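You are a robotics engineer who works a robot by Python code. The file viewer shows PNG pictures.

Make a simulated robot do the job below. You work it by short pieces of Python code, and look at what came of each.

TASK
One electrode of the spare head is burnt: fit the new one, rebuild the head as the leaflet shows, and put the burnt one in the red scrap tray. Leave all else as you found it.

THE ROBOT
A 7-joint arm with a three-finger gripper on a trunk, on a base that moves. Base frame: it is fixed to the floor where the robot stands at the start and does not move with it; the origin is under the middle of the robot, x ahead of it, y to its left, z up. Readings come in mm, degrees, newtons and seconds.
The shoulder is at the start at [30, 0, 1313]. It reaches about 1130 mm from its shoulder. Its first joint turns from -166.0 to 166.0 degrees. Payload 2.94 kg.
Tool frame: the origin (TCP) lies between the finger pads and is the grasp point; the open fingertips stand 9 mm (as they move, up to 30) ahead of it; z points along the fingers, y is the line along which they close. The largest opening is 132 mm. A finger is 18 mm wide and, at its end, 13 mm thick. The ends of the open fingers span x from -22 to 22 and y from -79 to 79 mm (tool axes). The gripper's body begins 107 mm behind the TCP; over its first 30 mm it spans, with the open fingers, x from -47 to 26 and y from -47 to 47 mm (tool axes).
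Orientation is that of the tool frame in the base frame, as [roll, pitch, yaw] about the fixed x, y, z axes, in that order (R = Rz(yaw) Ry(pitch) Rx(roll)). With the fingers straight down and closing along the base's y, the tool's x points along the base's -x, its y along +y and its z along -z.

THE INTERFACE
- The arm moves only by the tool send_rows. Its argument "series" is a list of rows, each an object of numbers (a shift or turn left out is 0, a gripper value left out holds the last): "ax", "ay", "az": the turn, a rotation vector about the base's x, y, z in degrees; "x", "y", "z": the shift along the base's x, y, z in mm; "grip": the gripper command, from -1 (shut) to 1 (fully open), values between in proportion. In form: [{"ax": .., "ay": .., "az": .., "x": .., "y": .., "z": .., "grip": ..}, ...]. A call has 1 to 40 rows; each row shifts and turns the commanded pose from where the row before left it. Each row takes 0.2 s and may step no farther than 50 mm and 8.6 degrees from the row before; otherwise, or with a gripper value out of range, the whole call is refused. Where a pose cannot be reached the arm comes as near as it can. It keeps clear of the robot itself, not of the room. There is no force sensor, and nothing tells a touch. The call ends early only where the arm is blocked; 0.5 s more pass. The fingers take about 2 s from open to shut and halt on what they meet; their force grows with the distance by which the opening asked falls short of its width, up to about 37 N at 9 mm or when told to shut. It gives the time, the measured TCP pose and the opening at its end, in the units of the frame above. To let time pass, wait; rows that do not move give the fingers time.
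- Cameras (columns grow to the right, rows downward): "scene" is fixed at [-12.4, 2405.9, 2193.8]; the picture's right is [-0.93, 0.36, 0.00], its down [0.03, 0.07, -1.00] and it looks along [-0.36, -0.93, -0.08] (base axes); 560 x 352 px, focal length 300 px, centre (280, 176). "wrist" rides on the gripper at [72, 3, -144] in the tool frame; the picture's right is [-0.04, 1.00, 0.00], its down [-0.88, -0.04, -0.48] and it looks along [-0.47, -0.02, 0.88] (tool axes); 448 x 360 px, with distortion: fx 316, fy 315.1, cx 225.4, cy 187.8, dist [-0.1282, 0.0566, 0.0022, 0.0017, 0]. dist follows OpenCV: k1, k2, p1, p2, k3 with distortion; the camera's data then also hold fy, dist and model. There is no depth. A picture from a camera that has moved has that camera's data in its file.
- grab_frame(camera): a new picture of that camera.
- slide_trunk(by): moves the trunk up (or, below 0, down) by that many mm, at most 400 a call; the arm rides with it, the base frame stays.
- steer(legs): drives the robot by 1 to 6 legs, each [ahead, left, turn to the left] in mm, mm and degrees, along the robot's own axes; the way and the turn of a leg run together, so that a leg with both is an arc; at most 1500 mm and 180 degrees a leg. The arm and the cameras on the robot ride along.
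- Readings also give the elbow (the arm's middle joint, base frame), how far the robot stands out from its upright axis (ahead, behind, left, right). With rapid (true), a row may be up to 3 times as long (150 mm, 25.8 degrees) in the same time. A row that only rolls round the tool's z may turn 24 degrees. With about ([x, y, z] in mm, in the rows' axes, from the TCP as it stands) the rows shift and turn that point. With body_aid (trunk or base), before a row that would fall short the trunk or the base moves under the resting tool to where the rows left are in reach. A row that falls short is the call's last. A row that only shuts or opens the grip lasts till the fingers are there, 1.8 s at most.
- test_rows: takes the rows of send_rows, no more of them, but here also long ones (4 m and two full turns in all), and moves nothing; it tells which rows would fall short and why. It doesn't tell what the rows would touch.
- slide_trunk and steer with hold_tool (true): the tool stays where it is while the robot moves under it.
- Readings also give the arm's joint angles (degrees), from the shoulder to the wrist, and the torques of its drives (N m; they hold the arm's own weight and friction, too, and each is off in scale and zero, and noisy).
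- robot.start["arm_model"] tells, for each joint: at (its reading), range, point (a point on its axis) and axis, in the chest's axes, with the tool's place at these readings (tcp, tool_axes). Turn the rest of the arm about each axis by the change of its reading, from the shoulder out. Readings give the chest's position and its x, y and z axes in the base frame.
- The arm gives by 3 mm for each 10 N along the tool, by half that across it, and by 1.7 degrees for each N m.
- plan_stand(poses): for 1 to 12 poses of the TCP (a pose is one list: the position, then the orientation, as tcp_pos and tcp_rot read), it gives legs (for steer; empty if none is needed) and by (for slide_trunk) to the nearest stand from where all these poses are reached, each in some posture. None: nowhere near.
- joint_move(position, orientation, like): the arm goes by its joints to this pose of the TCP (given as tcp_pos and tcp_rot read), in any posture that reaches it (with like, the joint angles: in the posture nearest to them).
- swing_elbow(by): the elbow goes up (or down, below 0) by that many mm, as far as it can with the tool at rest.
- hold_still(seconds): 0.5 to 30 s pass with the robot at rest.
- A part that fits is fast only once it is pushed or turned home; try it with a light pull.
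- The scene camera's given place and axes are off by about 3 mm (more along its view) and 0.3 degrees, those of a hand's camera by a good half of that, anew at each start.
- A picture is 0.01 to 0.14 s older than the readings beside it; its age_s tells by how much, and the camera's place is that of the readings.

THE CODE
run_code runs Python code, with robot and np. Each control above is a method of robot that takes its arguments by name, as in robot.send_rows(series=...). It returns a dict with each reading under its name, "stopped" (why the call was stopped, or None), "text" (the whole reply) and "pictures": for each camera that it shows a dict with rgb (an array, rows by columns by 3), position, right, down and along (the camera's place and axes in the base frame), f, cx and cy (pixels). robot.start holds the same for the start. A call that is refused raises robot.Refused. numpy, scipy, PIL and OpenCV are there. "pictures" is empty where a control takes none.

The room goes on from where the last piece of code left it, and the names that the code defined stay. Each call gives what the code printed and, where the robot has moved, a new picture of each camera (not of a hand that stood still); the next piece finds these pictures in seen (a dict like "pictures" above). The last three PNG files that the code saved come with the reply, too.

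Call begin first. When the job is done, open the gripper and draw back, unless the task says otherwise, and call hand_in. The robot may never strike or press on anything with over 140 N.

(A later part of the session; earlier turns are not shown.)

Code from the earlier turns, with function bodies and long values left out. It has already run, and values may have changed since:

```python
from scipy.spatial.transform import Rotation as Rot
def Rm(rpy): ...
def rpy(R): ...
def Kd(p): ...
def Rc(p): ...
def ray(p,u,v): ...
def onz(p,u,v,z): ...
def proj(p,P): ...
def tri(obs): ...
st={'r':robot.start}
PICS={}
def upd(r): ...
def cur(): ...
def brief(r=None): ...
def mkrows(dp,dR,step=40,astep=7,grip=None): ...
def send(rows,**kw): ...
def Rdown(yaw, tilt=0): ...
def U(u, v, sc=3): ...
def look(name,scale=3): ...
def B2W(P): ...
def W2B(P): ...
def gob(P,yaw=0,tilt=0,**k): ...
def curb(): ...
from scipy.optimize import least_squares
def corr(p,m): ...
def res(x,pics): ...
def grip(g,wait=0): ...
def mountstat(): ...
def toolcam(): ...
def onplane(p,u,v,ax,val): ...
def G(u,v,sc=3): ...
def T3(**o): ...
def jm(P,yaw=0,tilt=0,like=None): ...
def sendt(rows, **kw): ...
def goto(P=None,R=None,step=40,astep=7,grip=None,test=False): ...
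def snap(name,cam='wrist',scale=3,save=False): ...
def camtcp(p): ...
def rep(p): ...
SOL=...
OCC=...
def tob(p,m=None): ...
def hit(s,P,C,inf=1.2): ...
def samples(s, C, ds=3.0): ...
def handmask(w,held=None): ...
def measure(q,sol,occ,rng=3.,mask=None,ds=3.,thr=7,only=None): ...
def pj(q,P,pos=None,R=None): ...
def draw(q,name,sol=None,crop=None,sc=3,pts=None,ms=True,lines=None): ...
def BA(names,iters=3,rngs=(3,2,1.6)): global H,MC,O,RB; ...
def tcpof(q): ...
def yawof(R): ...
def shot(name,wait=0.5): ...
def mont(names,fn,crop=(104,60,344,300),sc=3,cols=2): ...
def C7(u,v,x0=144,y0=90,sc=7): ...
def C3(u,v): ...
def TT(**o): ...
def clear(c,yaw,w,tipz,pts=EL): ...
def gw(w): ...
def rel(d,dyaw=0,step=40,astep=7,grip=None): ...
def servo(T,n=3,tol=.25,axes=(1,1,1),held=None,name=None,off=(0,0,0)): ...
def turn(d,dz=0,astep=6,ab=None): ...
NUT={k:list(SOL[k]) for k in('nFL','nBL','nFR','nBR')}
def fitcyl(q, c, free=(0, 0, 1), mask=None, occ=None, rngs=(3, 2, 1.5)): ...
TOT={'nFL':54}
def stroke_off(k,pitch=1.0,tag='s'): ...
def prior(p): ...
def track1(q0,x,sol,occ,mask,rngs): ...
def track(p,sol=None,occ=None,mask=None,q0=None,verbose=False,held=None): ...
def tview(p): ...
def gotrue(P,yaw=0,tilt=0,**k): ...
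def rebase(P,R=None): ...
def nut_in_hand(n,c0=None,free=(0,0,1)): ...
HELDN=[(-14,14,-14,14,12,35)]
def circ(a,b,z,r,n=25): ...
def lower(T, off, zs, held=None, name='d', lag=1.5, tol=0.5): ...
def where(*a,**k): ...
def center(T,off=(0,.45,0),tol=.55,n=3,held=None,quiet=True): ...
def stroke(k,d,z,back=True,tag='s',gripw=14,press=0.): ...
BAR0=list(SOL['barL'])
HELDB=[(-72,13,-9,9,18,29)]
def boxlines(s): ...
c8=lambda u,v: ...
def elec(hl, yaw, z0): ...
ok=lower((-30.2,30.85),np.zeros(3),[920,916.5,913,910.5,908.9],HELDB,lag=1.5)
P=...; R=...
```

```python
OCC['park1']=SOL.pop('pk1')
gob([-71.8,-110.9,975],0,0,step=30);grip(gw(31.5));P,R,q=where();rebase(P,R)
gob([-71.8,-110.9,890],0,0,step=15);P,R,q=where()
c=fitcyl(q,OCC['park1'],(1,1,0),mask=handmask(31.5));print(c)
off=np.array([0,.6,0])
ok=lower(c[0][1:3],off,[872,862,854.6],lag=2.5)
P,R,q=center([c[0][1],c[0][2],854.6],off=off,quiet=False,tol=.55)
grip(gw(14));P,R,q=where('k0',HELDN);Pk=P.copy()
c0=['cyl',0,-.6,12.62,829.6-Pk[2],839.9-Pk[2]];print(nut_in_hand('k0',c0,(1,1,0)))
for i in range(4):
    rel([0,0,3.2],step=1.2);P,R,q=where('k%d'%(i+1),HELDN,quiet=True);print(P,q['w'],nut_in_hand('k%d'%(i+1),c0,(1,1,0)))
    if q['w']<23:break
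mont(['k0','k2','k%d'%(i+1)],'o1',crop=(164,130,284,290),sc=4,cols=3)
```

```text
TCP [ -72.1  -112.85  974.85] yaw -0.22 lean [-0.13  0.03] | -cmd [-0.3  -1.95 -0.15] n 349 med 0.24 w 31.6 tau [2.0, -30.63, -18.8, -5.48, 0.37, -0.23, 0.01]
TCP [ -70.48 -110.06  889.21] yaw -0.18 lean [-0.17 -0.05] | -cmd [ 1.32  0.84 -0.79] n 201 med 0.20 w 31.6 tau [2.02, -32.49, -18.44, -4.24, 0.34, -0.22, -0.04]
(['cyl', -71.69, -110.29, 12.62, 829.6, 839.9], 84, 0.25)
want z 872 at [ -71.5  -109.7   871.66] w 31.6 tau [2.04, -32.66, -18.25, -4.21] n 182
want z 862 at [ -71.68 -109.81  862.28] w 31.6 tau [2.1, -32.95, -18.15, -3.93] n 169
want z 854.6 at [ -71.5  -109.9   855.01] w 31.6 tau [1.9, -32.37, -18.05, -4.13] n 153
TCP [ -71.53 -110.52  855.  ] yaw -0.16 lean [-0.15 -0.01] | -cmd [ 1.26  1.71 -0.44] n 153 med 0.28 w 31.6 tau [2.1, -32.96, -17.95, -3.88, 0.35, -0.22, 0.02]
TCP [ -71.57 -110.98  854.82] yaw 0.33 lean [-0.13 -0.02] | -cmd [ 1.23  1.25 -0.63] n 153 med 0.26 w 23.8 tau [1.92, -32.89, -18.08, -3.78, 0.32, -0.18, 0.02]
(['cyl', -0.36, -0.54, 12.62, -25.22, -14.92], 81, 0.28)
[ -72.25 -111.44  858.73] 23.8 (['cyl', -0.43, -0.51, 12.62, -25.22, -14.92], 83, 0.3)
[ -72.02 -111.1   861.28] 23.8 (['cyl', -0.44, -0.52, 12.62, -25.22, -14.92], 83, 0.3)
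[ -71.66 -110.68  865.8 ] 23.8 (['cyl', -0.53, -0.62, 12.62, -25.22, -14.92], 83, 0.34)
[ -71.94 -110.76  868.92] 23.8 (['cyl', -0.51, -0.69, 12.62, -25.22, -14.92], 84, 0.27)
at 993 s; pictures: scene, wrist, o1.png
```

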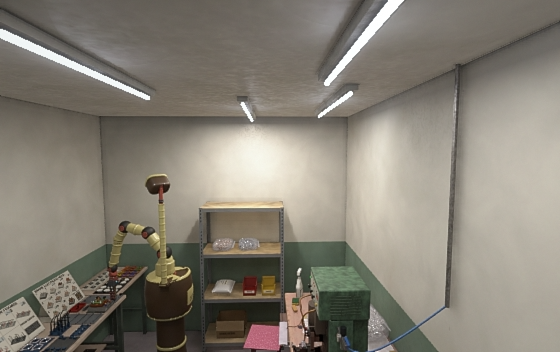

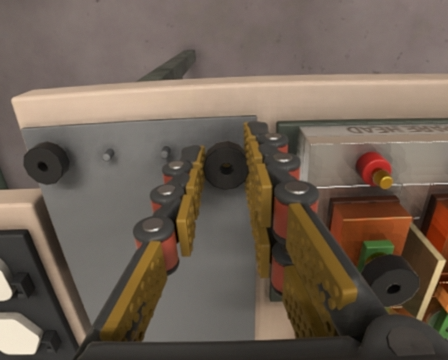

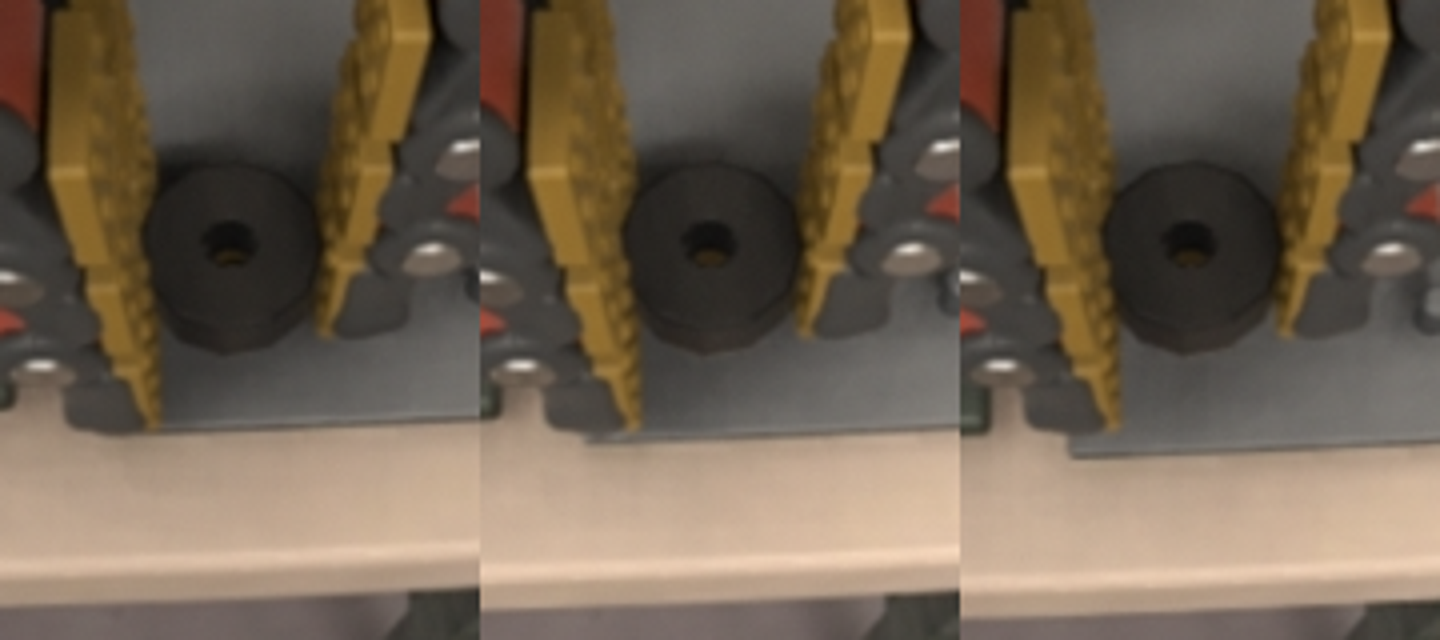

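```python
OCC.pop('park1')
rel([0,0,30],step=8);rel([0,0,80],step=25)
gob([30,31,979],30,0,step=25,astep=6);P,R,q=where(held=HELDN);rebase(P,R)
gob([30,31,955],30,0,step=10);P,R,q=where('k0',held=HELDN);print(nut_in_hand('k0',c0,(1,1,0)))
nh=np.array([-.3,.7,-c0[5]+19.7]);print(nh)
ok=lower((30,31),nh,[910,906],HELDN,lag=2.5)
P,R,q=center([30,31,904.8],off=nh,held=HELDN,quiet=False,n=6,tol=.4)
ok=lower((30,31),nh,[902.3,900,897],HELDN,lag=1.4)
snap('k1');print(nut_in_hand('k1',c0,(1,1,0)));mont(['k0','k1'],'o1',crop=(164,130,284,290),sc=5,cols=2)
```

```text
TCP [ 32.13  33.33 978.6 ] yaw 29.99 lean [0.36 0.04] | -cmd [ 2.13  2.33 -0.4 ] n 515 med 0.16 w 23.8 tau [1.94, -34.69, -21.17, -8.0, 0.32, -0.12, 0.06]
TCP [ 29.09  30.73 955.45] yaw 29.99 lean [-0.24 -0.01] | -cmd [-0.91 -0.27  0.45] n 504 med 0.15 w 23.8 tau [2.07, -35.83, -20.65, -7.04, 0.33, -0.26, 0.0]
(['cyl', -0.29, -0.8, 12.62, -25.22, -14.92], 84, 0.2)
[-0.3   0.7  34.62]
want z 910 at [ 29.74  30.31 910.54] w 23.8 tau [2.15, -35.77, -21.01, -7.0] n 484
want z 906 at [ 29.17  30.3  906.37] w 23.8 tau [2.06, -35.87, -20.98, -7.05] n 482
TCP [ 29.38  29.5  941.06] yaw 29.99 lean [-0.23 -0.02] | -cmd [-1.61 -1.65  1.43] n 483 med 0.15 w 23.8 tau [2.07, -35.66, -20.94, -7.24, 0.32, -0.18, 0.02]
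TCP [ 29.48  30.41 940.29] yaw 29.99 lean [-0.22 -0.01] | -cmd [-2.15 -1.31  1.9 ] n 478 med 0.16 w 23.8 tau [2.03, -35.55, -20.85, -7.2, 0.33, -0.17, 0.01]
TCP [ 30.26  30.41 939.09] yaw 29.99 lean [-0.27 -0.01] | -cmd [-1.92 -1.19  1.36] n 475 med 0.16 w 23.8 tau [1.98, -35.4, -20.93, -7.07, 0.37, -0.16, -0.02]
want z 902.3 at [ 30.    31.1  902.73] w 23.8 tau [1.99, -35.19, -21.05, -7.33] n 475
want z 900 at [ 30.24  30.58 899.71] w 23.8 tau [2.19, -35.9, -21.03, -7.11] n 476
want z 897 at [ 30.5   31.38 896.91] w 23.8 tau [1.83, -35.58, -20.94, -7.27] n 473
(['cyl', -0.36, -0.8, 12.62, -25.22, -14.92], 83, 0.17)
at 1009 s; pictures: scene, wrist, o1.png
```

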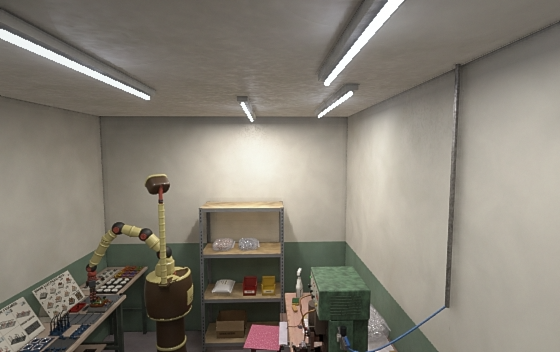

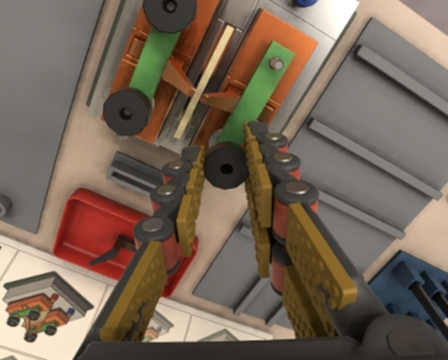

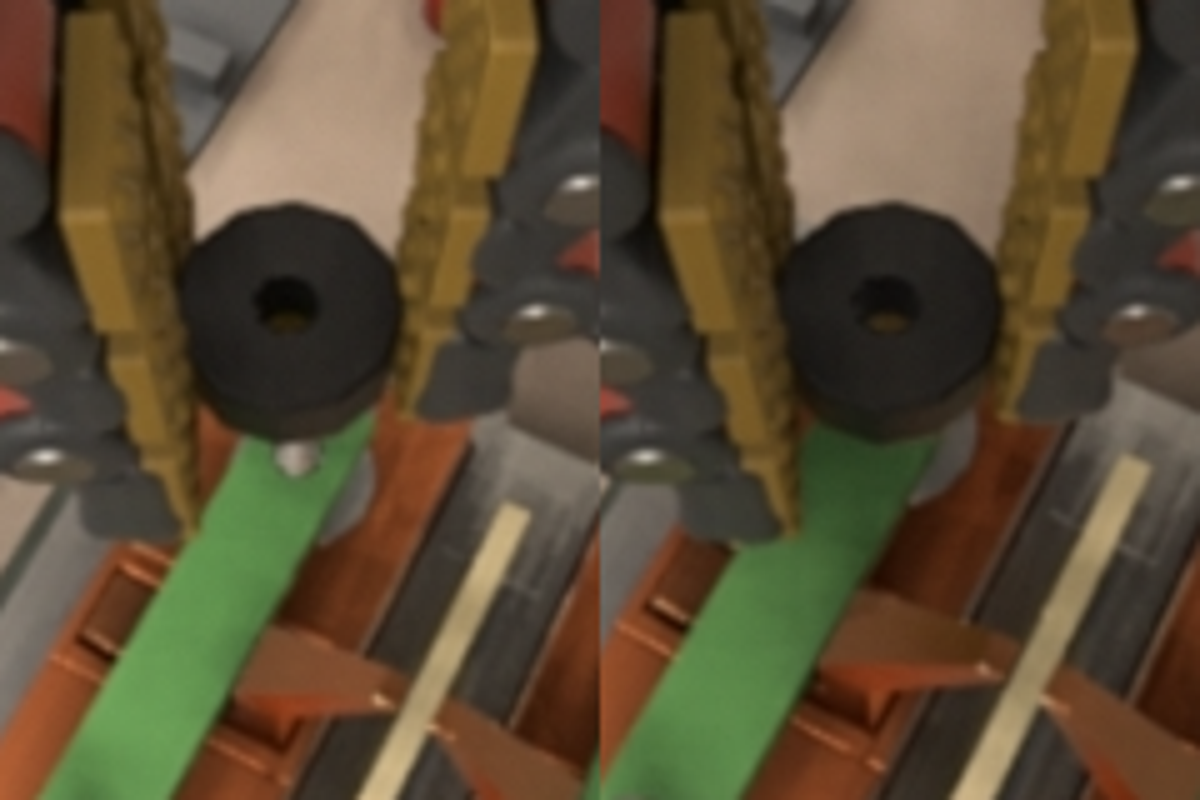

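```python
ok=lower((30,31),nh,[894,892],HELDN,lag=1.4)
rel([0,0,-1.6],step=1);P,R,q=where(held=HELDN)
ab=R.T@(np.array([30,31,P[2]])-P)
turn(-54,0,astep=5,ab=ab);P,R,q=where(held=HELDN)
rel([0,0,1.4],step=1);P1,R,q=where(held=HELDN)
rel([0,0,2],step=1);P2,R,q=where(held=HELDN);print('rise',P2[2]-P1[2])
rel([0,0,-2],step=1);P,R,q=where('s1',held=HELDN);print(fitcyl(q,['cyl',30,31,12.62,901,911.3]))
```

```text
want z 894 at [ 30.5   31.26 892.65] w 23.8 tau [2.03, -35.55, -21.06, -7.25] n 463
want z 892 at [ 30.52  31.21 892.63] w 23.8 tau [1.82, -36.13, -21.04, -7.16] n 461
TCP [ 30.53  30.26 925.74] yaw 30.01 lean [-0.3   0.07] | -cmd [-0.79 -1.01  0.78] n 463 med 0.17 w 23.8 tau [2.0, -36.54, -21.16, -7.3, 0.31, -0.26, 0.0]
TCP [ 29.85  30.03 925.34] yaw -24.18 lean [-0.13  0.11] | -cmd [-0.65 -1.11  0.37] n 384 med 0.24 w 23.8 tau [2.0, -35.88, -20.05, -5.65, 0.32, 0.47, -0.06]
TCP [ 29.85  29.98 925.36] yaw -24.16 lean [-0.12  0.16] | -cmd [-0.65 -1.16 -1.01] n 385 med 0.24 w 23.8 tau [3.94, -38.22, -21.12, -5.54, 0.02, 0.94, -0.05]
TCP [ 29.84  29.96 925.36] yaw -24.17 lean [-0.12  0.17] | -cmd [-0.66 -1.18 -3.  ] n 383 med 0.25 w 23.8 tau [4.35, -40.44, -22.25, -5.58, -0.09, 1.32, -0.04]
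rise 0.0063531382509154355
TCP [ 29.84  29.99 925.37] yaw -24.16 lean [-0.1   0.13] | -cmd [-0.66 -1.15 -0.99] n 383 med 0.23 w 23.8 tau [2.41, -37.71, -21.13, -5.8, 0.17, 1.04, 0.05]
(['cyl', 30.0, 31.0, 12.62, 900.96, 911.26], 82, 0.17)
at 1019 s; pictures: scene, wrist
```

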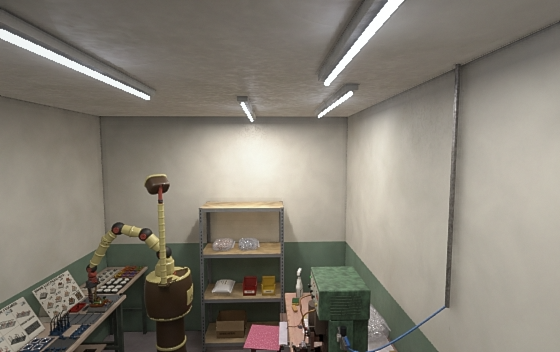

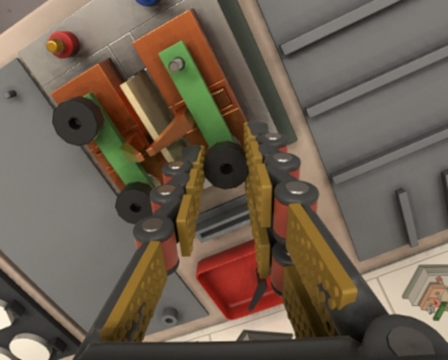

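```python
NUT['nBL']=['cyl',30,31,12.62,900.9,911.2];TOT['nBL']=-54;OCC['nBL']=['cyl',30,31,12.7,897,912]
rel([0,0,-.5])
for i in range(10):stroke('nBL',-60,926.6)
```

```text
-114 yaw 35.8 -24.1 z 926.54 926.17 [30.17 30.82] nut top 911.03 w 23.9 tau [2.11, -36.36, -21.19, -7.07, 0.26, -0.29, 0.02]
-174 yaw 36.1 -24.0 z 926.02 925.63 [29.58 30.13] nut top 910.84 w 23.9 tau [2.17, -37.35, -20.86, -5.69, 0.47, 0.55, -0.01]
-234 yaw 36.0 -24.0 z 925.29 924.96 [29.75 30.  ] nut top 910.64 w 24.1 tau [2.12, -37.09, -20.7, -5.67, 0.51, 0.54, 0.02]
-294 yaw 36.0 -24.0 z 925.72 925.22 [30.38 30.57] nut top 910.57 w 23.9 tau [2.06, -39.85, -23.87, -8.22, 0.27, -0.14, 0.04]
-354 yaw 36.1 -23.8 z 926.49 926.12 [29.48 30.28] nut top 910.44 w 23.9 tau [2.37, -36.36, -21.82, -7.55, 0.21, -0.35, -0.04]
-414 yaw 36.0 -24.2 z 926.73 926.40 [30.2  29.83] nut top 910.26 w 23.8 tau [2.08, -36.66, -21.59, -7.29, 0.24, -0.38, -0.01]
-474 yaw 36.1 -23.9 z 926.24 925.90 [29.83 30.87] nut top 910.15 w 24.1 tau [4.86, -38.05, -22.18, -7.28, -0.25, -0.29, -0.03]
-534 yaw 35.8 -24.0 z 926.89 926.56 [29.78 30.18] nut top 909.88 w 24.0 tau [2.04, -35.38, -19.61, -5.08, 0.38, 0.6, -0.05]
-594 yaw 36.1 -23.8 z 925.99 925.45 [29.37 30.44] nut top 909.81 w 24.3 tau [2.12, -40.14, -23.63, -7.98, 0.35, -0.25, -0.03]
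-654 yaw 36.0 -23.9 z 926.65 926.30 [30.15 30.88] nut top 909.51 w 24.2 tau [2.13, -34.3, -20.57, -7.07, 0.22, -0.28, -0.02]
at 1102 s; pictures: scene, wrist
```

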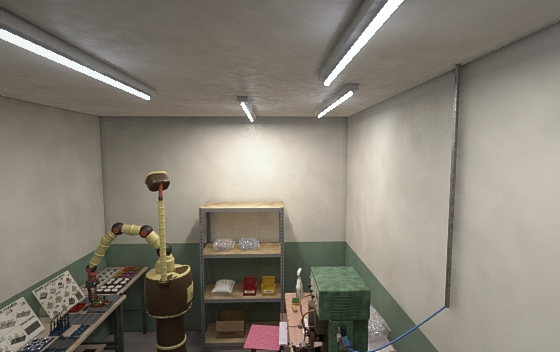

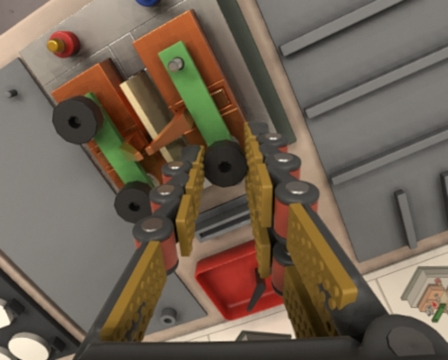

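```python
for i in range(10):
    stroke('nBL',-60,926.8)
    if abs(st['q']['tau'][6])>.2:print('torque');break
mont(['s0','s1'],'o1',crop=(144,130,304,290),sc=4,cols=2)
```

```text
-714 yaw 36.1 -24.1 z 927.25 926.85 [29.68 30.26] nut top 909.49 w 24.0 tau [3.19, -36.47, -22.37, -8.85, 0.14, -1.58, 0.0]
-774 yaw 36.0 -24.1 z 926.89 926.55 [30.32 29.75] nut top 909.26 w 24.1 tau [2.18, -35.65, -21.66, -7.18, 0.37, 0.08, 0.01]
-834 yaw 36.1 -24.0 z 926.79 926.42 [30.41 30.63] nut top 909.1 w 24.4 tau [2.5, -36.27, -21.63, -7.08, 0.38, -0.34, -0.07]
-894 yaw 36.0 -24.1 z 926.51 926.18 [29.97 30.16] nut top 909.01 w 24.8 tau [2.29, -35.66, -19.89, -5.33, 0.47, 0.43, 0.0]
-954 yaw 36.0 -23.9 z 927.06 926.55 [29.84 29.88] nut top 908.74 w 24.1 tau [2.28, -36.29, -21.81, -7.49, 0.28, -0.34, 0.0]
-1014 yaw 36.1 -24.3 z 926.82 926.44 [30.05 30.54] nut top 908.64 w 24.6 tau [4.58, -35.43, -20.9, -7.21, -0.13, -0.68, 0.0]
-1074 yaw 36.0 -24.1 z 927.46 927.08 [29.75 30.4 ] nut top 908.4 w 24.0 tau [-0.15, -35.99, -21.5, -7.08, 0.78, -0.22, 0.0]
-1134 yaw 36.2 -23.7 z 926.66 926.26 [29.99 30.03] nut top 908.27 w 24.0 tau [2.12, -36.35, -21.91, -7.55, 0.24, -0.46, 0.0]
-1194 yaw 36.1 -24.0 z 926.37 925.89 [30.06 30.76] nut top 908.11 w 24.6 tau [2.43, -39.97, -25.36, -10.03, 0.37, -0.78, 0.05]
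-1254 yaw 36.1 -23.7 z 926.78 926.27 [29.26 30.31] nut top 907.87 w 24.1 tau [2.27, -35.47, -21.82, -7.61, 0.17, -0.17, 0.01]
at 1187 s; pictures: scene, wrist, o1.png
```

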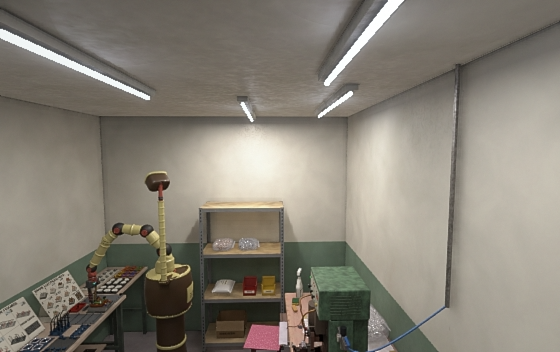

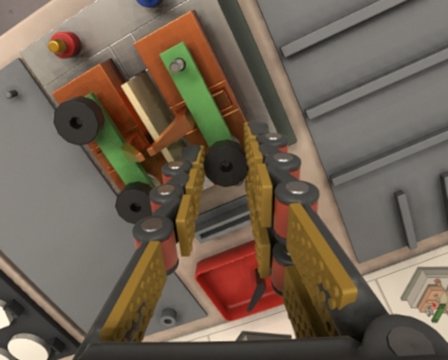

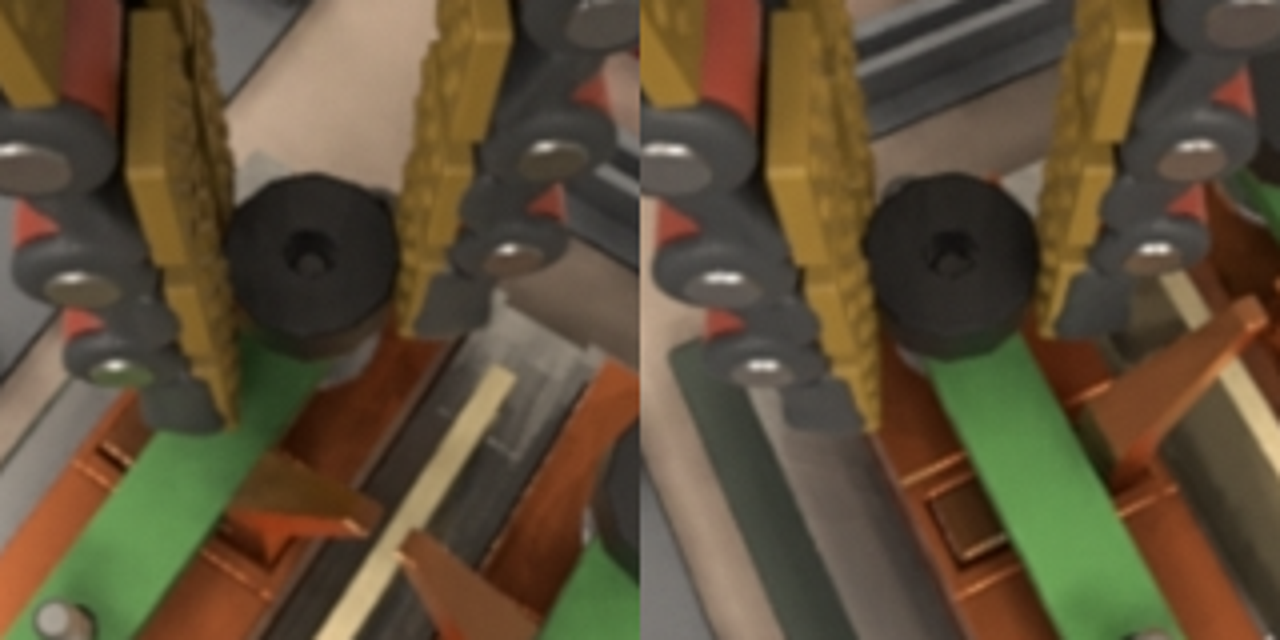

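```python
grip(gw(31.5));rel([0,0,20],step=5);rel([0,0,32],step=12)
OCC['nBL']=['cyl',30,31,12.7,897,908.2]
gob([-71.8,-224.6,978],0,0,step=30);P,R,q=where();rebase(P,R)
gob([-71.8,-224.6,895],0,0,step=15);P,R,q=where()
c=fitcyl(q,SOL['pk4'],(1,1,0),mask=handmask(31.5));print(c)
ok=lower(c[0][1:3],off,[875,863,854.6],lag=2.5)
P,R,q=center([c[0][1],c[0][2],854.6],off=off,quiet=False,tol=.6)
OCC['park4']=SOL.pop('pk4')
grip(gw(14));P,R,q=where('k0',HELDN);Pk=P.copy()
c0=['cyl',0,-.6,12.62,829.6-Pk[2],839.9-Pk[2]];print(nut_in_hand('k0',c0,(1,1,0)))
for i in range(4):
    rel([0,0,3.2],step=1.2);P,R,q=where('k%d'%(i+1),HELDN,quiet=True);print(P,q['w'],nut_in_hand('k%d'%(i+1),c0,(1,1,0)))
    if q['w']<23:break
mont(['k0','k2','k%d'%(i+1)],'o1',crop=(164,130,284,290),sc=4,cols=3)
```

```text
TCP [ -71.79 -226.82  978.72] yaw -0.08 lean [-0.19  0.09] | -cmd [ 0.01 -2.22  0.72] n 259 med 0.18 w 31.5 tau [2.19, -31.32, -20.47, -6.97, 0.39, -0.22, -0.03]
TCP [ -72.4  -222.33  895.74] yaw -0.09 lean [-0.19  0.14] | -cmd [-0.6   2.27  0.74] n 121 med 0.13 w 31.5 tau [2.15, -33.17, -20.07, -5.53, 0.35, -0.23, -0.02]
(['cyl', -71.75, -224.6, 12.62, 829.6, 839.9], 81, 0.2)
want z 875 at [ -71.72 -223.31  874.53] w 31.5 tau [2.03, -33.24, -19.73, -5.45] n 116
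want z 863 at [ -71.84 -224.11  862.86] w 31.5 tau [2.08, -33.73, -19.61, -5.13] n 95
want z 854.6 at [ -72.25 -224.73  853.89] w 31.5 tau [1.97, -33.45, -19.61, -5.36] n 82
TCP [ -72.24 -225.31  854.06] yaw -0.11 lean [-0.15  0.14] | -cmd [-0.94  1.54 -0.41] n 81 med 0.16 w 31.5 tau [1.52, -33.96, -19.78, -5.03, 0.36, -0.11, 0.03]
TCP [ -72.28 -225.63  854.64] yaw -0.10 lean [-0.21  0.15] | -cmd [-0.98  1.23  0.17] n 51 med 0.13 w 23.8 tau [1.32, -33.32, -19.34, -5.03, 0.4, -0.1, 0.01]
(['cyl', -1.13, -0.46, 12.62, -25.04, -14.74], 82, 0.3)
[ -72.28 -225.03  858.15] 23.8 (['cyl', -1.21, -0.43, 12.62, -25.04, -14.74], 82, 0.3)
[ -72.12 -225.14  860.53] 23.8 (['cyl', -1.25, -0.49, 12.62, -25.04, -14.74], 82, 0.29)
[ -72.93 -225.48  863.71] 23.8 (['cyl', -1.3, -0.57, 12.62, -25.04, -14.74], 84, 0.3)
[ -71.83 -225.33  867.34] 23.8 (['cyl', -1.32, -0.56, 12.62, -25.04, -14.74], 84, 0.33)
at 1208 s; pictures: scene, wrist, o1.png
```

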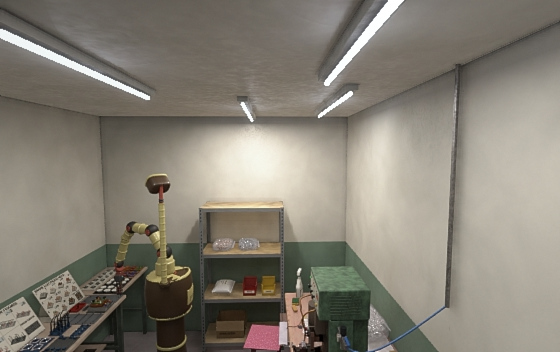

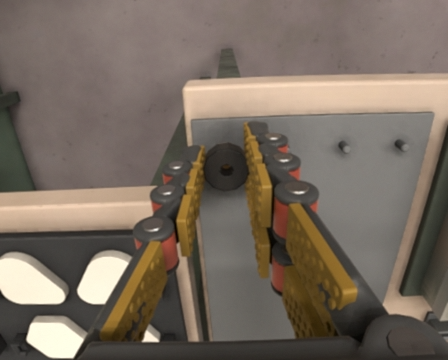

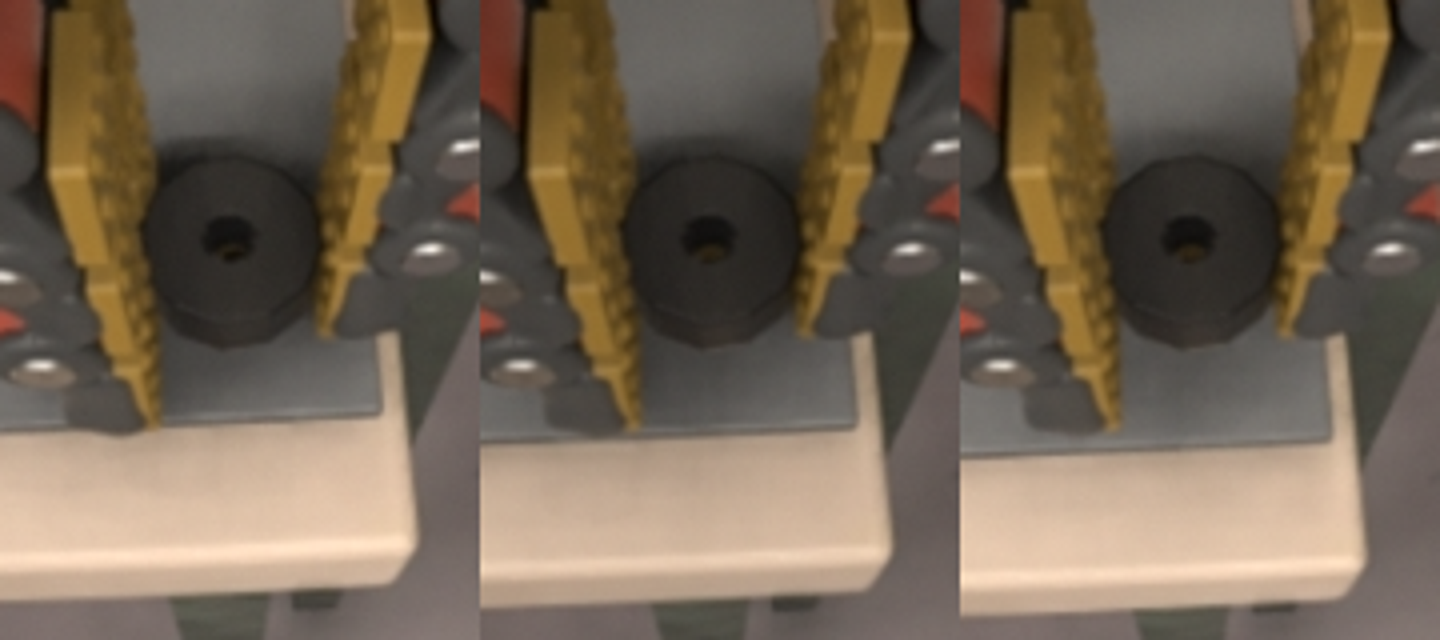

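```python
OCC.pop('park4')
rel([0,0,30],step=8);rel([0,0,82],step=25)
gob([-30,31,979],18,0,step=25,astep=6);P,R,q=where(held=HELDN);rebase(P,R)
gob([-30,31,955],18,0,step=10);P,R,q=where('k0',held=HELDN)
c0=['cyl',-1,-.6,12.62,-24.7,-14.4];c=nut_in_hand('k0',c0,(1,1,0));print(c)
nh=np.array([c[0][1],-c[0][2]-.1,14.4+19.7]);print(nh)
ok=lower((-30,31),nh,[910,906],HELDN,lag=2.5)
P,R,q=center([-30,31,904.8],off=nh,held=HELDN,quiet=False,n=6,tol=.4)
ok=lower((-30,31),nh,[902.3,900,897],HELDN,lag=1.4)
snap('k1');print(nut_in_hand('k1',c0,(1,1,0)));mont(['k0','k1'],'o1',crop=(164,130,284,290),sc=5,cols=2)
```

```text
TCP [-30.51  33.61 979.24] yaw 18.09 lean [-0.25  0.1 ] | -cmd [-0.51  2.61  0.24] n 616 med 0.16 w 23.8 tau [2.18, -30.8, -20.91, -7.05, 0.37, -0.18, -0.03]
TCP [-30.53  30.18 955.01] yaw 18.08 lean [0.13 0.03] | -cmd [-0.53 -0.82  0.01] n 555 med 0.14 w 23.8 tau [1.96, -30.85, -20.74, -6.77, 0.39, -0.15, 0.0]
(['cyl', -1.02, -0.73, 12.62, -24.7, -14.4], 84, 0.26)
[-1.02  0.63 34.1 ]
want z 910 at [-29.88  32.12 910.39] w 23.8 tau [2.18, -31.84, -20.35, -6.24] n 530
want z 906 at [-30.65  30.72 905.2 ] w 23.8 tau [1.94, -31.44, -20.42, -6.41] n 518
TCP [-31.52  29.78 939.32] yaw 18.10 lean [0.14 0.04] | -cmd [-1.21 -0.36 -0.38] n 520 med 0.13 w 23.8 tau [1.96, -31.58, -20.41, -6.4, 0.35, -0.22, 0.01]
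TCP [-30.5   29.7  939.66] yaw 18.10 lean [0.13 0.04] | -cmd [-0.68 -0.64  0.28] n 526 med 0.13 w 23.8 tau [1.85, -31.6, -20.4, -6.52, 0.34, -0.21, 0.01]
TCP [-31.43  30.57 939.  ] yaw 18.11 lean [0.15 0.08] | -cmd [-1.35 -0.04  0.2 ] n 521 med 0.14 w 23.8 tau [2.23, -31.64, -20.28, -6.26, 0.36, -0.23, 0.02]
TCP [-30.55  29.56 938.35] yaw 18.10 lean [0.15 0.05] | -cmd [-0.9  -0.65 -0.37] n 523 med 0.13 w 23.8 tau [2.15, -31.24, -20.45, -6.64, 0.38, -0.16, -0.02]
TCP [-31.31  29.54 939.58] yaw 18.09 lean [0.15 0.06] | -cmd [-1.43 -1.05  0.45] n 518 med 0.12 w 23.8 tau [2.12, -32.12, -20.43, -6.07, 0.35, -0.31, 0.03]
TCP [-30.42  30.42 938.85] yaw 18.10 lean [0.17 0.06] | -cmd [-0.88 -0.54  0.23] n 524 med 0.14 w 23.8 tau [2.07, -31.28, -20.44, -6.67, 0.34, -0.14, 0.02]
TCP [-31.19  30.49 938.13] yaw 18.11 lean [0.14 0.05] | -cmd [-1.3  -0.2  -0.52] n 521 med 0.14 w 23.8 tau [2.04, -32.3, -20.81, -6.1, 0.36, -0.15, 0.01]
want z 902.3 at [-30.36  31.36 902.66] w 23.8 tau [2.09, -31.39, -20.59, -6.56] n 520
want z 900 at [-29.25  31.22 899.7 ] w 23.8 tau [2.06, -31.99, -20.38, -6.3] n 516
want z 897 at [-30.26  30.69 897.66] w 23.8 tau [2.13, -31.64, -20.46, -6.32] n 511
(['cyl', -1.14, -0.68, 12.62, -24.7, -14.4], 84, 0.2)
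at 1228 s; pictures: scene, wrist, o1.png
```

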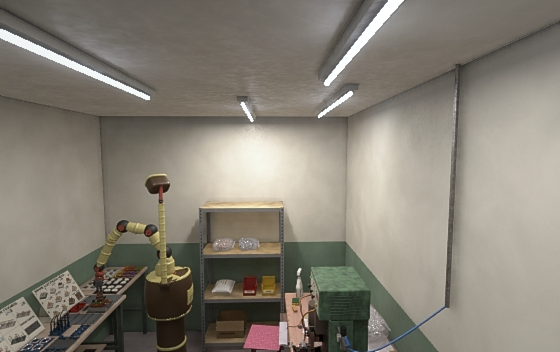

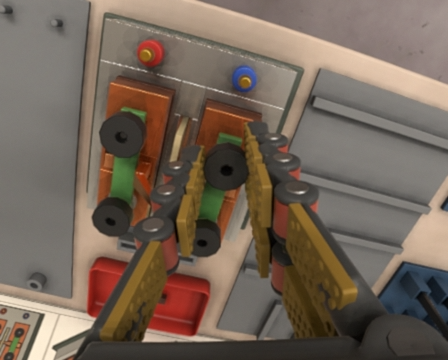

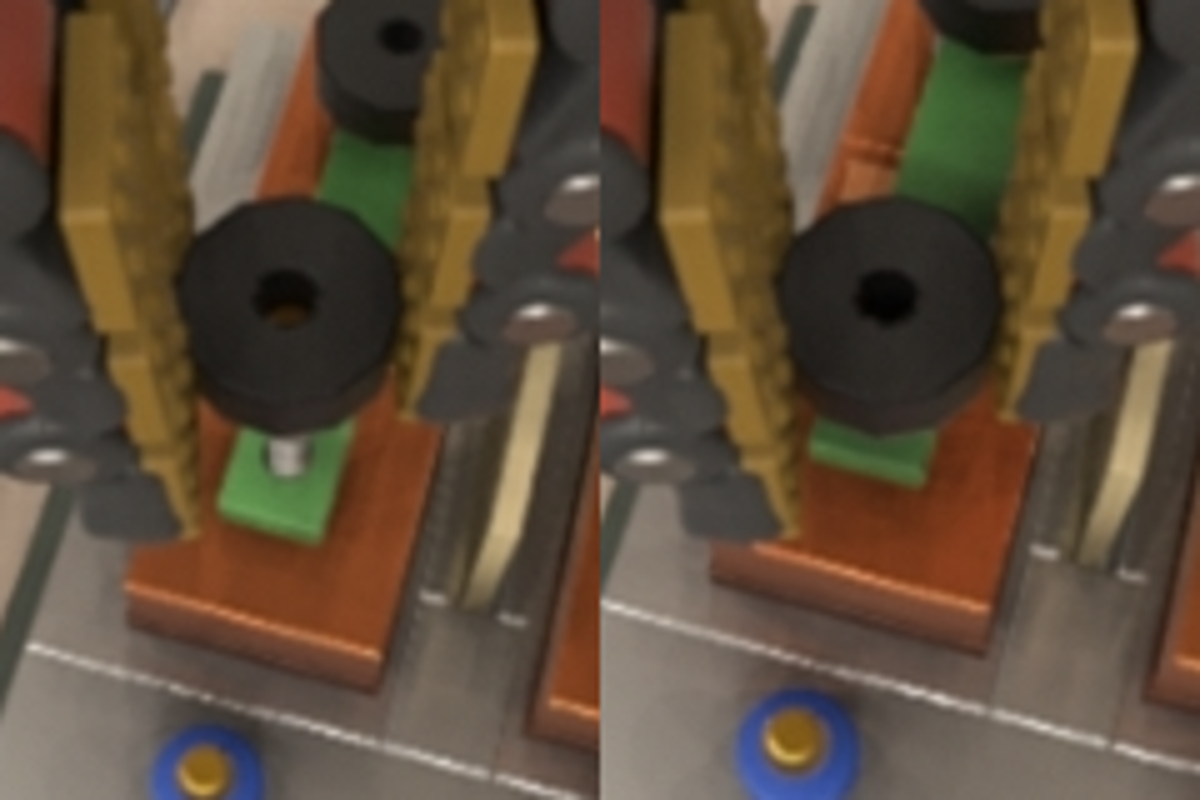

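```python
ok=lower((-30,31),nh,[894,892],HELDN,lag=1.4)
rel([0,0,-1.6],step=1);P,R,q=where(held=HELDN)
ab=R.T@(np.array([-30,31,P[2]])-P)
turn(-54,0,astep=5,ab=ab);P,R,q=where(held=HELDN)
rel([0,0,1.0],step=1);P1,R,q=where(held=HELDN)
rel([0,0,2],step=1);P2,R,q=where(held=HELDN);print('rise',P2[2]-P1[2])
rel([0,0,-2],step=1);P,R,q=where('s1',held=HELDN);print(fitcyl(q,['cyl',-30,31,12.62,901,911.3]))
```

```text
want z 894 at [-30.48  30.75 893.89] w 23.8 tau [1.88, -31.19, -18.63, -4.27] n 464
want z 892 at [-30.    31.11 892.64] w 23.8 tau [1.77, -31.28, -20.19, -5.94] n 456
TCP [-30.54  29.96 925.53] yaw 18.12 lean [ 0.21 -0.09] | -cmd [-1.14 -0.41  1.12] n 456 med 0.20 w 23.8 tau [1.26, -30.89, -19.16, -5.44, 0.52, -0.04, 0.0]
TCP [-31.05  30.66 924.99] yaw -35.98 lean [ 0.03 -0.08] | -cmd [-1.03 -0.58  0.58] n 369 med 0.12 w 23.8 tau [2.41, -30.96, -19.54, -5.96, 0.27, -0.34, -0.02]
TCP [-31.05  30.67 925.02] yaw -35.98 lean [ 0.03 -0.09] | -cmd [-1.03 -0.57 -0.39] n 371 med 0.12 w 23.8 tau [2.19, -32.6, -20.39, -6.15, 0.28, -0.21, 0.01]
TCP [-31.14  30.77 925.08] yaw -36.02 lean [ 0.13 -0.37] | -cmd [-1.12 -0.47 -2.33] n 376 med 0.12 w 23.8 tau [1.53, -34.54, -20.84, -5.22, 0.33, 0.64, 0.01]
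rise 0.06488172651017976
TCP [-31.12  30.78 925.05] yaw -36.04 lean [ 0.15 -0.41] | -cmd [-1.1  -0.47 -0.36] n 370 med 0.12 w 23.8 tau [0.18, -33.0, -21.48, -6.64, 0.65, 0.18, -0.05]
(['cyl', -30.0, 31.0, 12.62, 901.14, 911.44], 76, 0.25)
at 1238 s; pictures: scene, wrist
```

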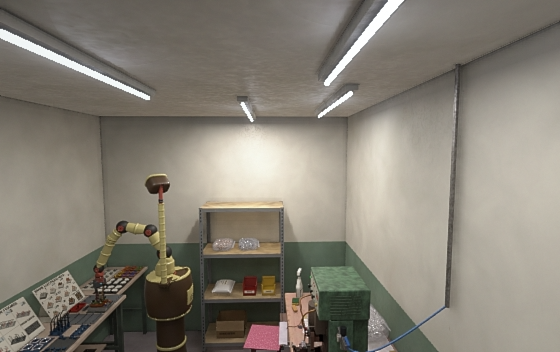

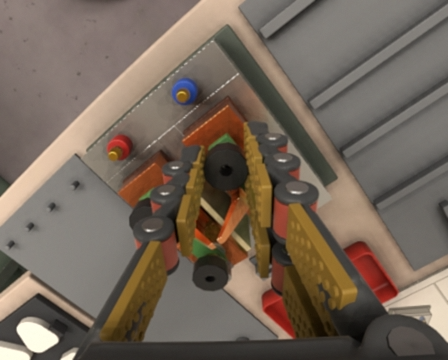

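```python
NUT['nFL']=['cyl',-30,31,12.62,900.9,911.2];TOT['nFL']=-54;OCC['nFL']=['cyl',-30,31,12.7,897,912]
grip(gw(31.5));rel([0.6,0,1.5]);turn(60,0,astep=12)
stroke('nFL',-60,926.8,back=False)
for i in range(9):stroke('nFL',-60,926.8)
```

```text
-114 yaw 24.0 -35.9 z 926.46 926.15 [-30.68  30.51] nut top 911.33 w 24.0 tau [-0.2, -31.78, -19.36, -4.98, 0.81, 0.3, 0.06]
-174 yaw 24.0 -36.1 z 926.14 925.82 [-30.07  31.04] nut top 911.19 w 23.9 tau [0.24, -32.69, -21.11, -6.82, 0.72, -0.34, 0.04]
-234 yaw 23.8 -35.9 z 927.23 926.81 [-29.62  30.09] nut top 911.01 w 24.2 tau [2.19, -33.05, -20.86, -6.54, 0.31, -0.46, 0.01]
-294 yaw 24.0 -36.1 z 926.86 926.45 [-30.45  30.29] nut top 910.9 w 24.0 tau [2.49, -32.41, -21.05, -6.83, 0.37, -0.34, -0.07]
-354 yaw 23.8 -36.1 z 926.58 926.27 [-29.28  30.51] nut top 910.72 w 24.3 tau [1.59, -30.48, -19.56, -6.01, 0.4, -0.18, 0.03]
-414 yaw 24.0 -35.9 z 926.32 925.97 [-30.27  30.47] nut top 910.5 w 24.1 tau [2.44, -32.31, -20.48, -6.22, 0.37, -0.23, -0.04]
-474 yaw 24.0 -36.2 z 926.61 926.26 [-30.03  30.02] nut top 910.41 w 24.2 tau [-0.09, -30.91, -19.3, -4.81, 0.59, 0.72, 0.06]
-534 yaw 24.0 -36.0 z 927.49 927.09 [-30.3   31.26] nut top 910.12 w 24.1 tau [2.32, -32.91, -21.22, -7.15, 0.22, -0.51, 0.02]
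-594 yaw 24.0 -35.9 z 927.24 926.84 [-29.93  30.3 ] nut top 910.08 w 24.6 tau [2.06, -31.54, -19.78, -6.28, 0.17, -0.74, 0.04]
-654 yaw 24.0 -36.2 z 927.39 927.13 [-30.71  30.49] nut top 909.94 w 24.3 tau [2.08, -30.89, -19.8, -6.21, 0.51, -0.41, -0.02]
at 1321 s; pictures: scene, wrist
```

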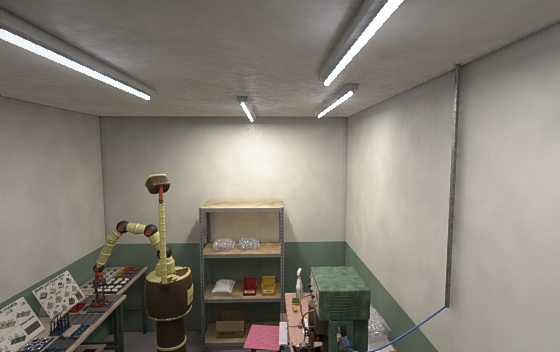

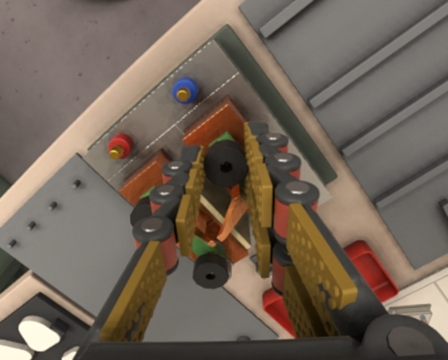

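```python
for i in range(10):
    stroke('nFL',-60,926.9)
    if abs(st['q']['tau'][6])>.2:print('torque');break
mont(['s0','s1'],'o1',crop=(144,130,304,290),sc=4,cols=2)
```

```text
-714 yaw 23.8 -36.2 z 927.49 927.16 [-29.5   30.53] nut top 909.6 w 24.1 tau [1.78, -30.39, -19.81, -6.24, 0.46, -0.27, -0.04]
-774 yaw 24.1 -36.2 z 927.61 927.17 [-30.41  30.41] nut top 909.35 w 24.5 tau [-0.12, -30.17, -19.07, -5.19, 0.55, 0.37, 0.06]
-834 yaw 24.2 -36.2 z 927.55 927.26 [-30.36  30.33] nut top 909.39 w 24.1 tau [0.4, -31.03, -19.46, -5.95, 0.71, -0.42, -0.02]
-894 yaw 24.2 -36.1 z 925.72 925.41 [-30.11  31.1 ] nut top 909.22 w 24.4 tau [0.58, -34.55, -23.69, -9.01, 0.57, -0.92, 0.02]
-954 yaw 24.0 -35.9 z 927.20 926.86 [-30.48  30.49] nut top 909.31 w 24.2 tau [0.11, -31.23, -20.0, -6.47, 0.73, -0.46, 0.03]
-1014 yaw 24.1 -36.1 z 927.11 926.77 [-30.75  30.74] nut top 908.64 w 24.6 tau [0.31, -32.88, -20.79, -6.53, 0.82, -0.48, 0.0]
-1074 yaw 24.1 -36.1 z 927.09 926.64 [-29.89  30.96] nut top 908.49 w 23.8 tau [1.77, -33.16, -20.78, -6.74, 0.37, -0.44, -0.05]
-1134 yaw 23.9 -36.0 z 927.16 926.86 [-29.84  30.2 ] nut top 908.68 w 24.3 tau [1.75, -30.3, -17.94, -3.98, 0.47, 0.42, 0.02]
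-1194 yaw 24.0 -35.9 z 926.95 926.66 [-30.36  30.01] nut top 908.61 w 23.9 tau [2.23, -32.86, -21.1, -6.87, 0.25, -0.45, -0.05]
-1254 yaw 24.0 -35.8 z 926.84 926.53 [-29.45  30.44] nut top 908.27 w 24.2 tau [2.17, -30.73, -19.93, -6.57, 0.4, -0.37, -0.05]
at 1410 s; pictures: scene, wrist, o1.png
```

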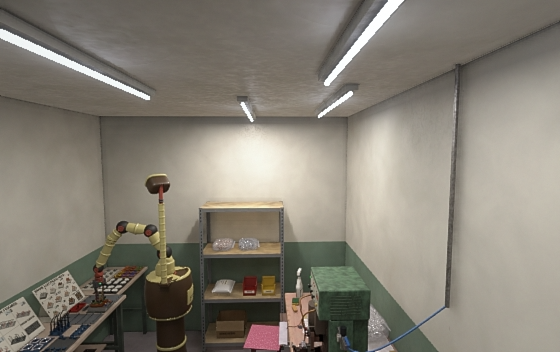

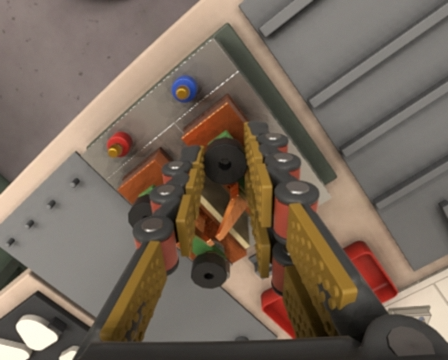

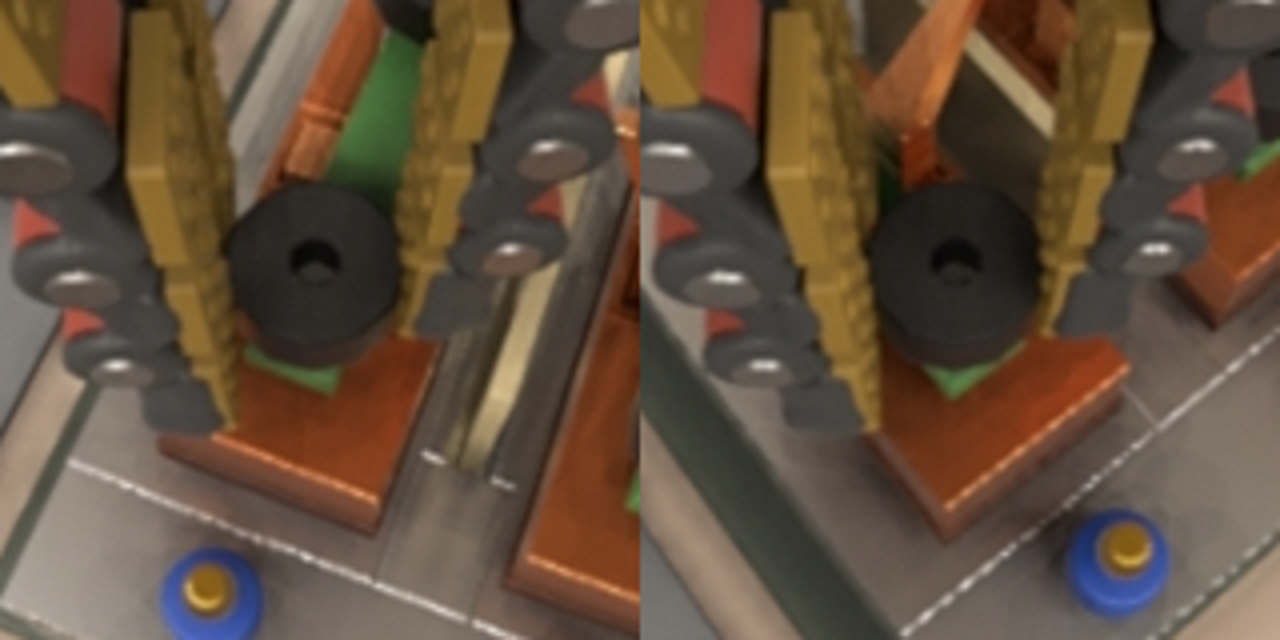

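```python
def tighten(k,z,lim=.3,back=60,stepd=10,nsteps=6):
    c=NUT[k]
    grip(gw(31.5))
    if back: turn(back,0,astep=12)
    center([c[1],c[2],z])
    grip(gw(14));P0,R,q=where('s0',quiet=True)
    ab=R.T@(np.array([c[1],c[2],P0[2]])-P0);y0=yawof(R)[0];log=[]
    for i in range(nsteps):
        r=turn(-stepd,0,astep=3.4,ab=ab);TOT[k]-=stepd;t1=r['joint torques'][6]
        P,R,q=where('s1',quiet=True);t2=q['tau'][6]
        log.append((TOT[k],round(yawof(R)[0]-y0+stepd*(i+1),2),t1,t2,q['w']))
        if (t1+t2)/2>lim:break
    print([tuple(float(v) for v in l) for l in log],'z',P0[2].round(2),P[2].round(2),'top',fitcyl(q,NUT[k])[0][5])
    return i+1,(t1+t2)/2>lim
for j in range(4):
    n,done=tighten('nFL',926.7)
    if done:break
print(n,done)
mont(['s0','s1'],'o1',crop=(144,130,304,290),sc=4,cols=2)
```

```text
[(-1264.0, 0.1, 0.11, 0.0, 24.2), (-1274.0, 0.15, 0.06, 0.02, 24.2), (-1284.0, 0.25, -0.15, 0.06, 24.2), (-1294.0, -0.21, -0.06, 0.04, 24.2), (-1304.0, -0.08, 0.0, -0.01, 24.2), (-1314.0, -0.05, -0.01, 0.05, 24.2)] z 926.7 926.4 top 908.29
[(-1324.0, 0.21, 0.03, -0.03, 24.1), (-1334.0, -0.04, 0.04, 0.09, 24.1), (-1344.0, -0.04, -0.04, -0.02, 24.1), (-1354.0, 0.24, 0.08, -0.01, 24.1), (-1364.0, 0.03, -0.01, 0.02, 24.1), (-1374.0, 0.3, 0.1, 0.0, 24.1)] z 926.48 926.16 top 908.22
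[(-1384.0, 0.21, 0.06, 0.02, 24.2), (-1394.0, 0.18, -0.2, 0.04, 24.2), (-1404.0, 0.34, 0.08, 0.12, 24.2), (-1414.0, 0.27, 0.06, -0.01, 24.2), (-1424.0, 0.38, 0.09, 0.04, 24.2), (-1434.0, 0.38, 0.15, 0.0, 24.2)] z 926.18 925.89 top 907.77
[(-1444.0, 0.08, 0.1, 0.05, 23.9), (-1454.0, 0.27, 0.21, 0.04, 23.9), (-1464.0, -0.05, 0.17, 0.08, 23.9), (-1474.0, 0.27, 0.17, 0.16, 23.9), (-1484.0, 0.33, 0.24, 0.08, 23.9), (-1494.0, 0.35, 0.19, 0.13, 23.9)] z 926.98 926.68 top 907.59
6 False
at 1470 s; pictures: scene, wrist, o1.png
```

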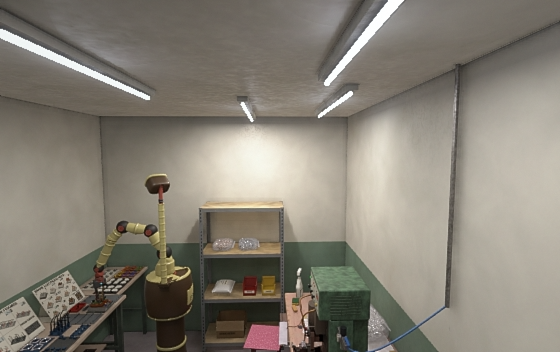

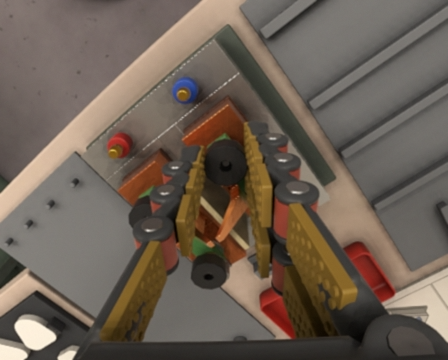

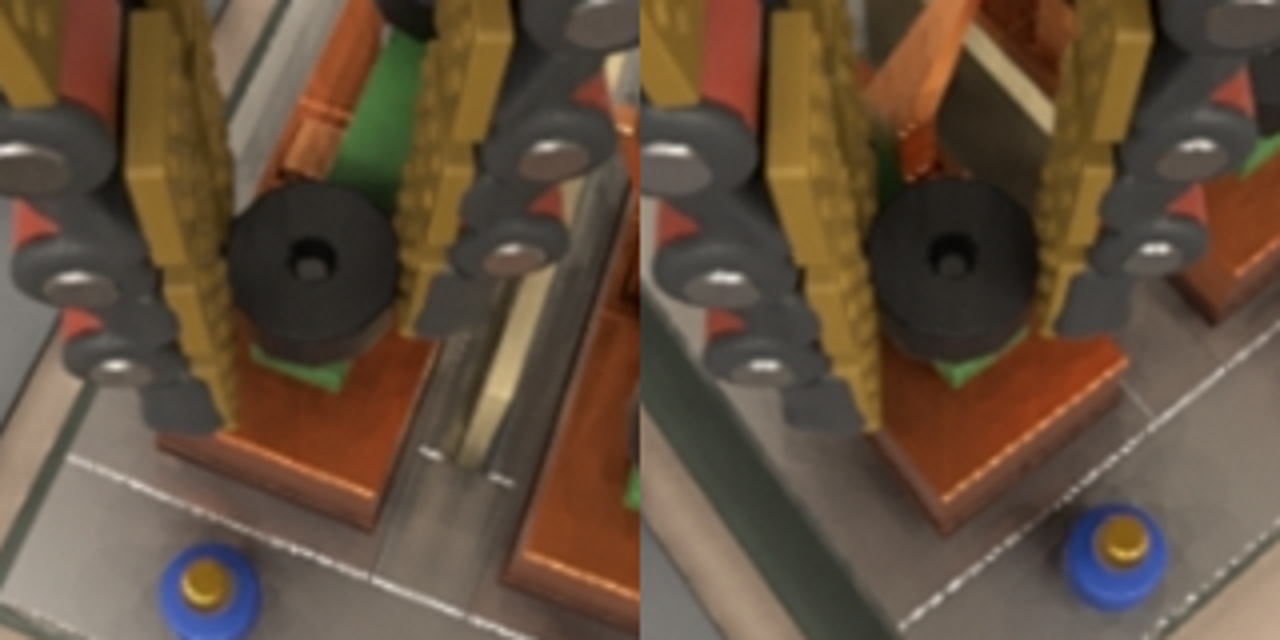

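```python
grip(gw(31.5));rel([0,0,20],step=5);rel([0,0,16],step=8)
OCC['nFL']=['cyl',-30,31,12.7,897,908]
gob([30,31,963],36,0,step=20);P,R,q=where();rebase(P,R)
gob([30,31,945],36,0,step=8);center([30,31,945],n=2,tol=.7);rel([0,0,-17],step=5)
n,done=tighten('nBL',926.6,back=0)
for j in range(3):
    if done:break
    n,done=tighten('nBL',926.6)
print(n,done)
```

```text
TCP [ 30.05  30.39 962.71] yaw 36.27 lean [ 0.01 -0.17] | -cmd [ 0.05 -0.61 -0.29] n 512 med 0.16 w 32.2 tau [1.93, -34.14, -21.69, -8.0, 0.34, -0.21, 0.05]
[(-1264.0, -0.38, 0.0, -0.02, 24.1), (-1274.0, 0.02, 0.01, -0.01, 24.1), (-1284.0, -0.22, -0.09, -0.02, 24.1), (-1294.0, -0.25, 0.0, -0.03, 24.1), (-1304.0, -0.34, -0.02, -0.01, 24.1), (-1314.0, -0.26, -0.03, -0.06, 24.1)] z 927.21 926.77 top 907.76
[(-1324.0, 0.04, 0.0, 0.07, 24.3), (-1334.0, 0.16, 0.05, -0.01, 24.3), (-1344.0, 0.38, 0.04, 0.04, 24.3), (-1354.0, 0.4, 0.05, -0.02, 24.3), (-1364.0, 0.12, 0.09, 0.1, 24.3), (-1374.0, 0.22, -0.05, -0.05, 24.3)] z 926.92 926.55 top 907.59
[(-1384.0, 0.2, 0.03, 0.05, 24.1), (-1394.0, 0.07, 0.08, 0.03, 24.1), (-1404.0, 0.06, 0.03, -0.04, 24.1), (-1414.0, 0.1, 0.1, 0.07, 24.1), (-1424.0, 0.32, 0.08, 0.06, 24.1), (-1434.0, 0.39, 0.08, 0.01, 24.1)] z 926.26 925.87 top 907.5
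[(-1444.0, 0.4, 0.03, 0.06, 24.4), (-1454.0, 0.35, 0.06, 0.07, 24.4), (-1464.0, 0.22, 0.22, 0.04, 24.4), (-1474.0, 0.31, 0.2, 0.05, 23.7), (-1484.0, 0.27, 0.22, 0.12, 23.7), (-1494.0, 0.07, 0.22, 0.18, 23.7)] z 926.89 926.41 top 907.5
6 False
at 1537 s; pictures: scene, wrist
```

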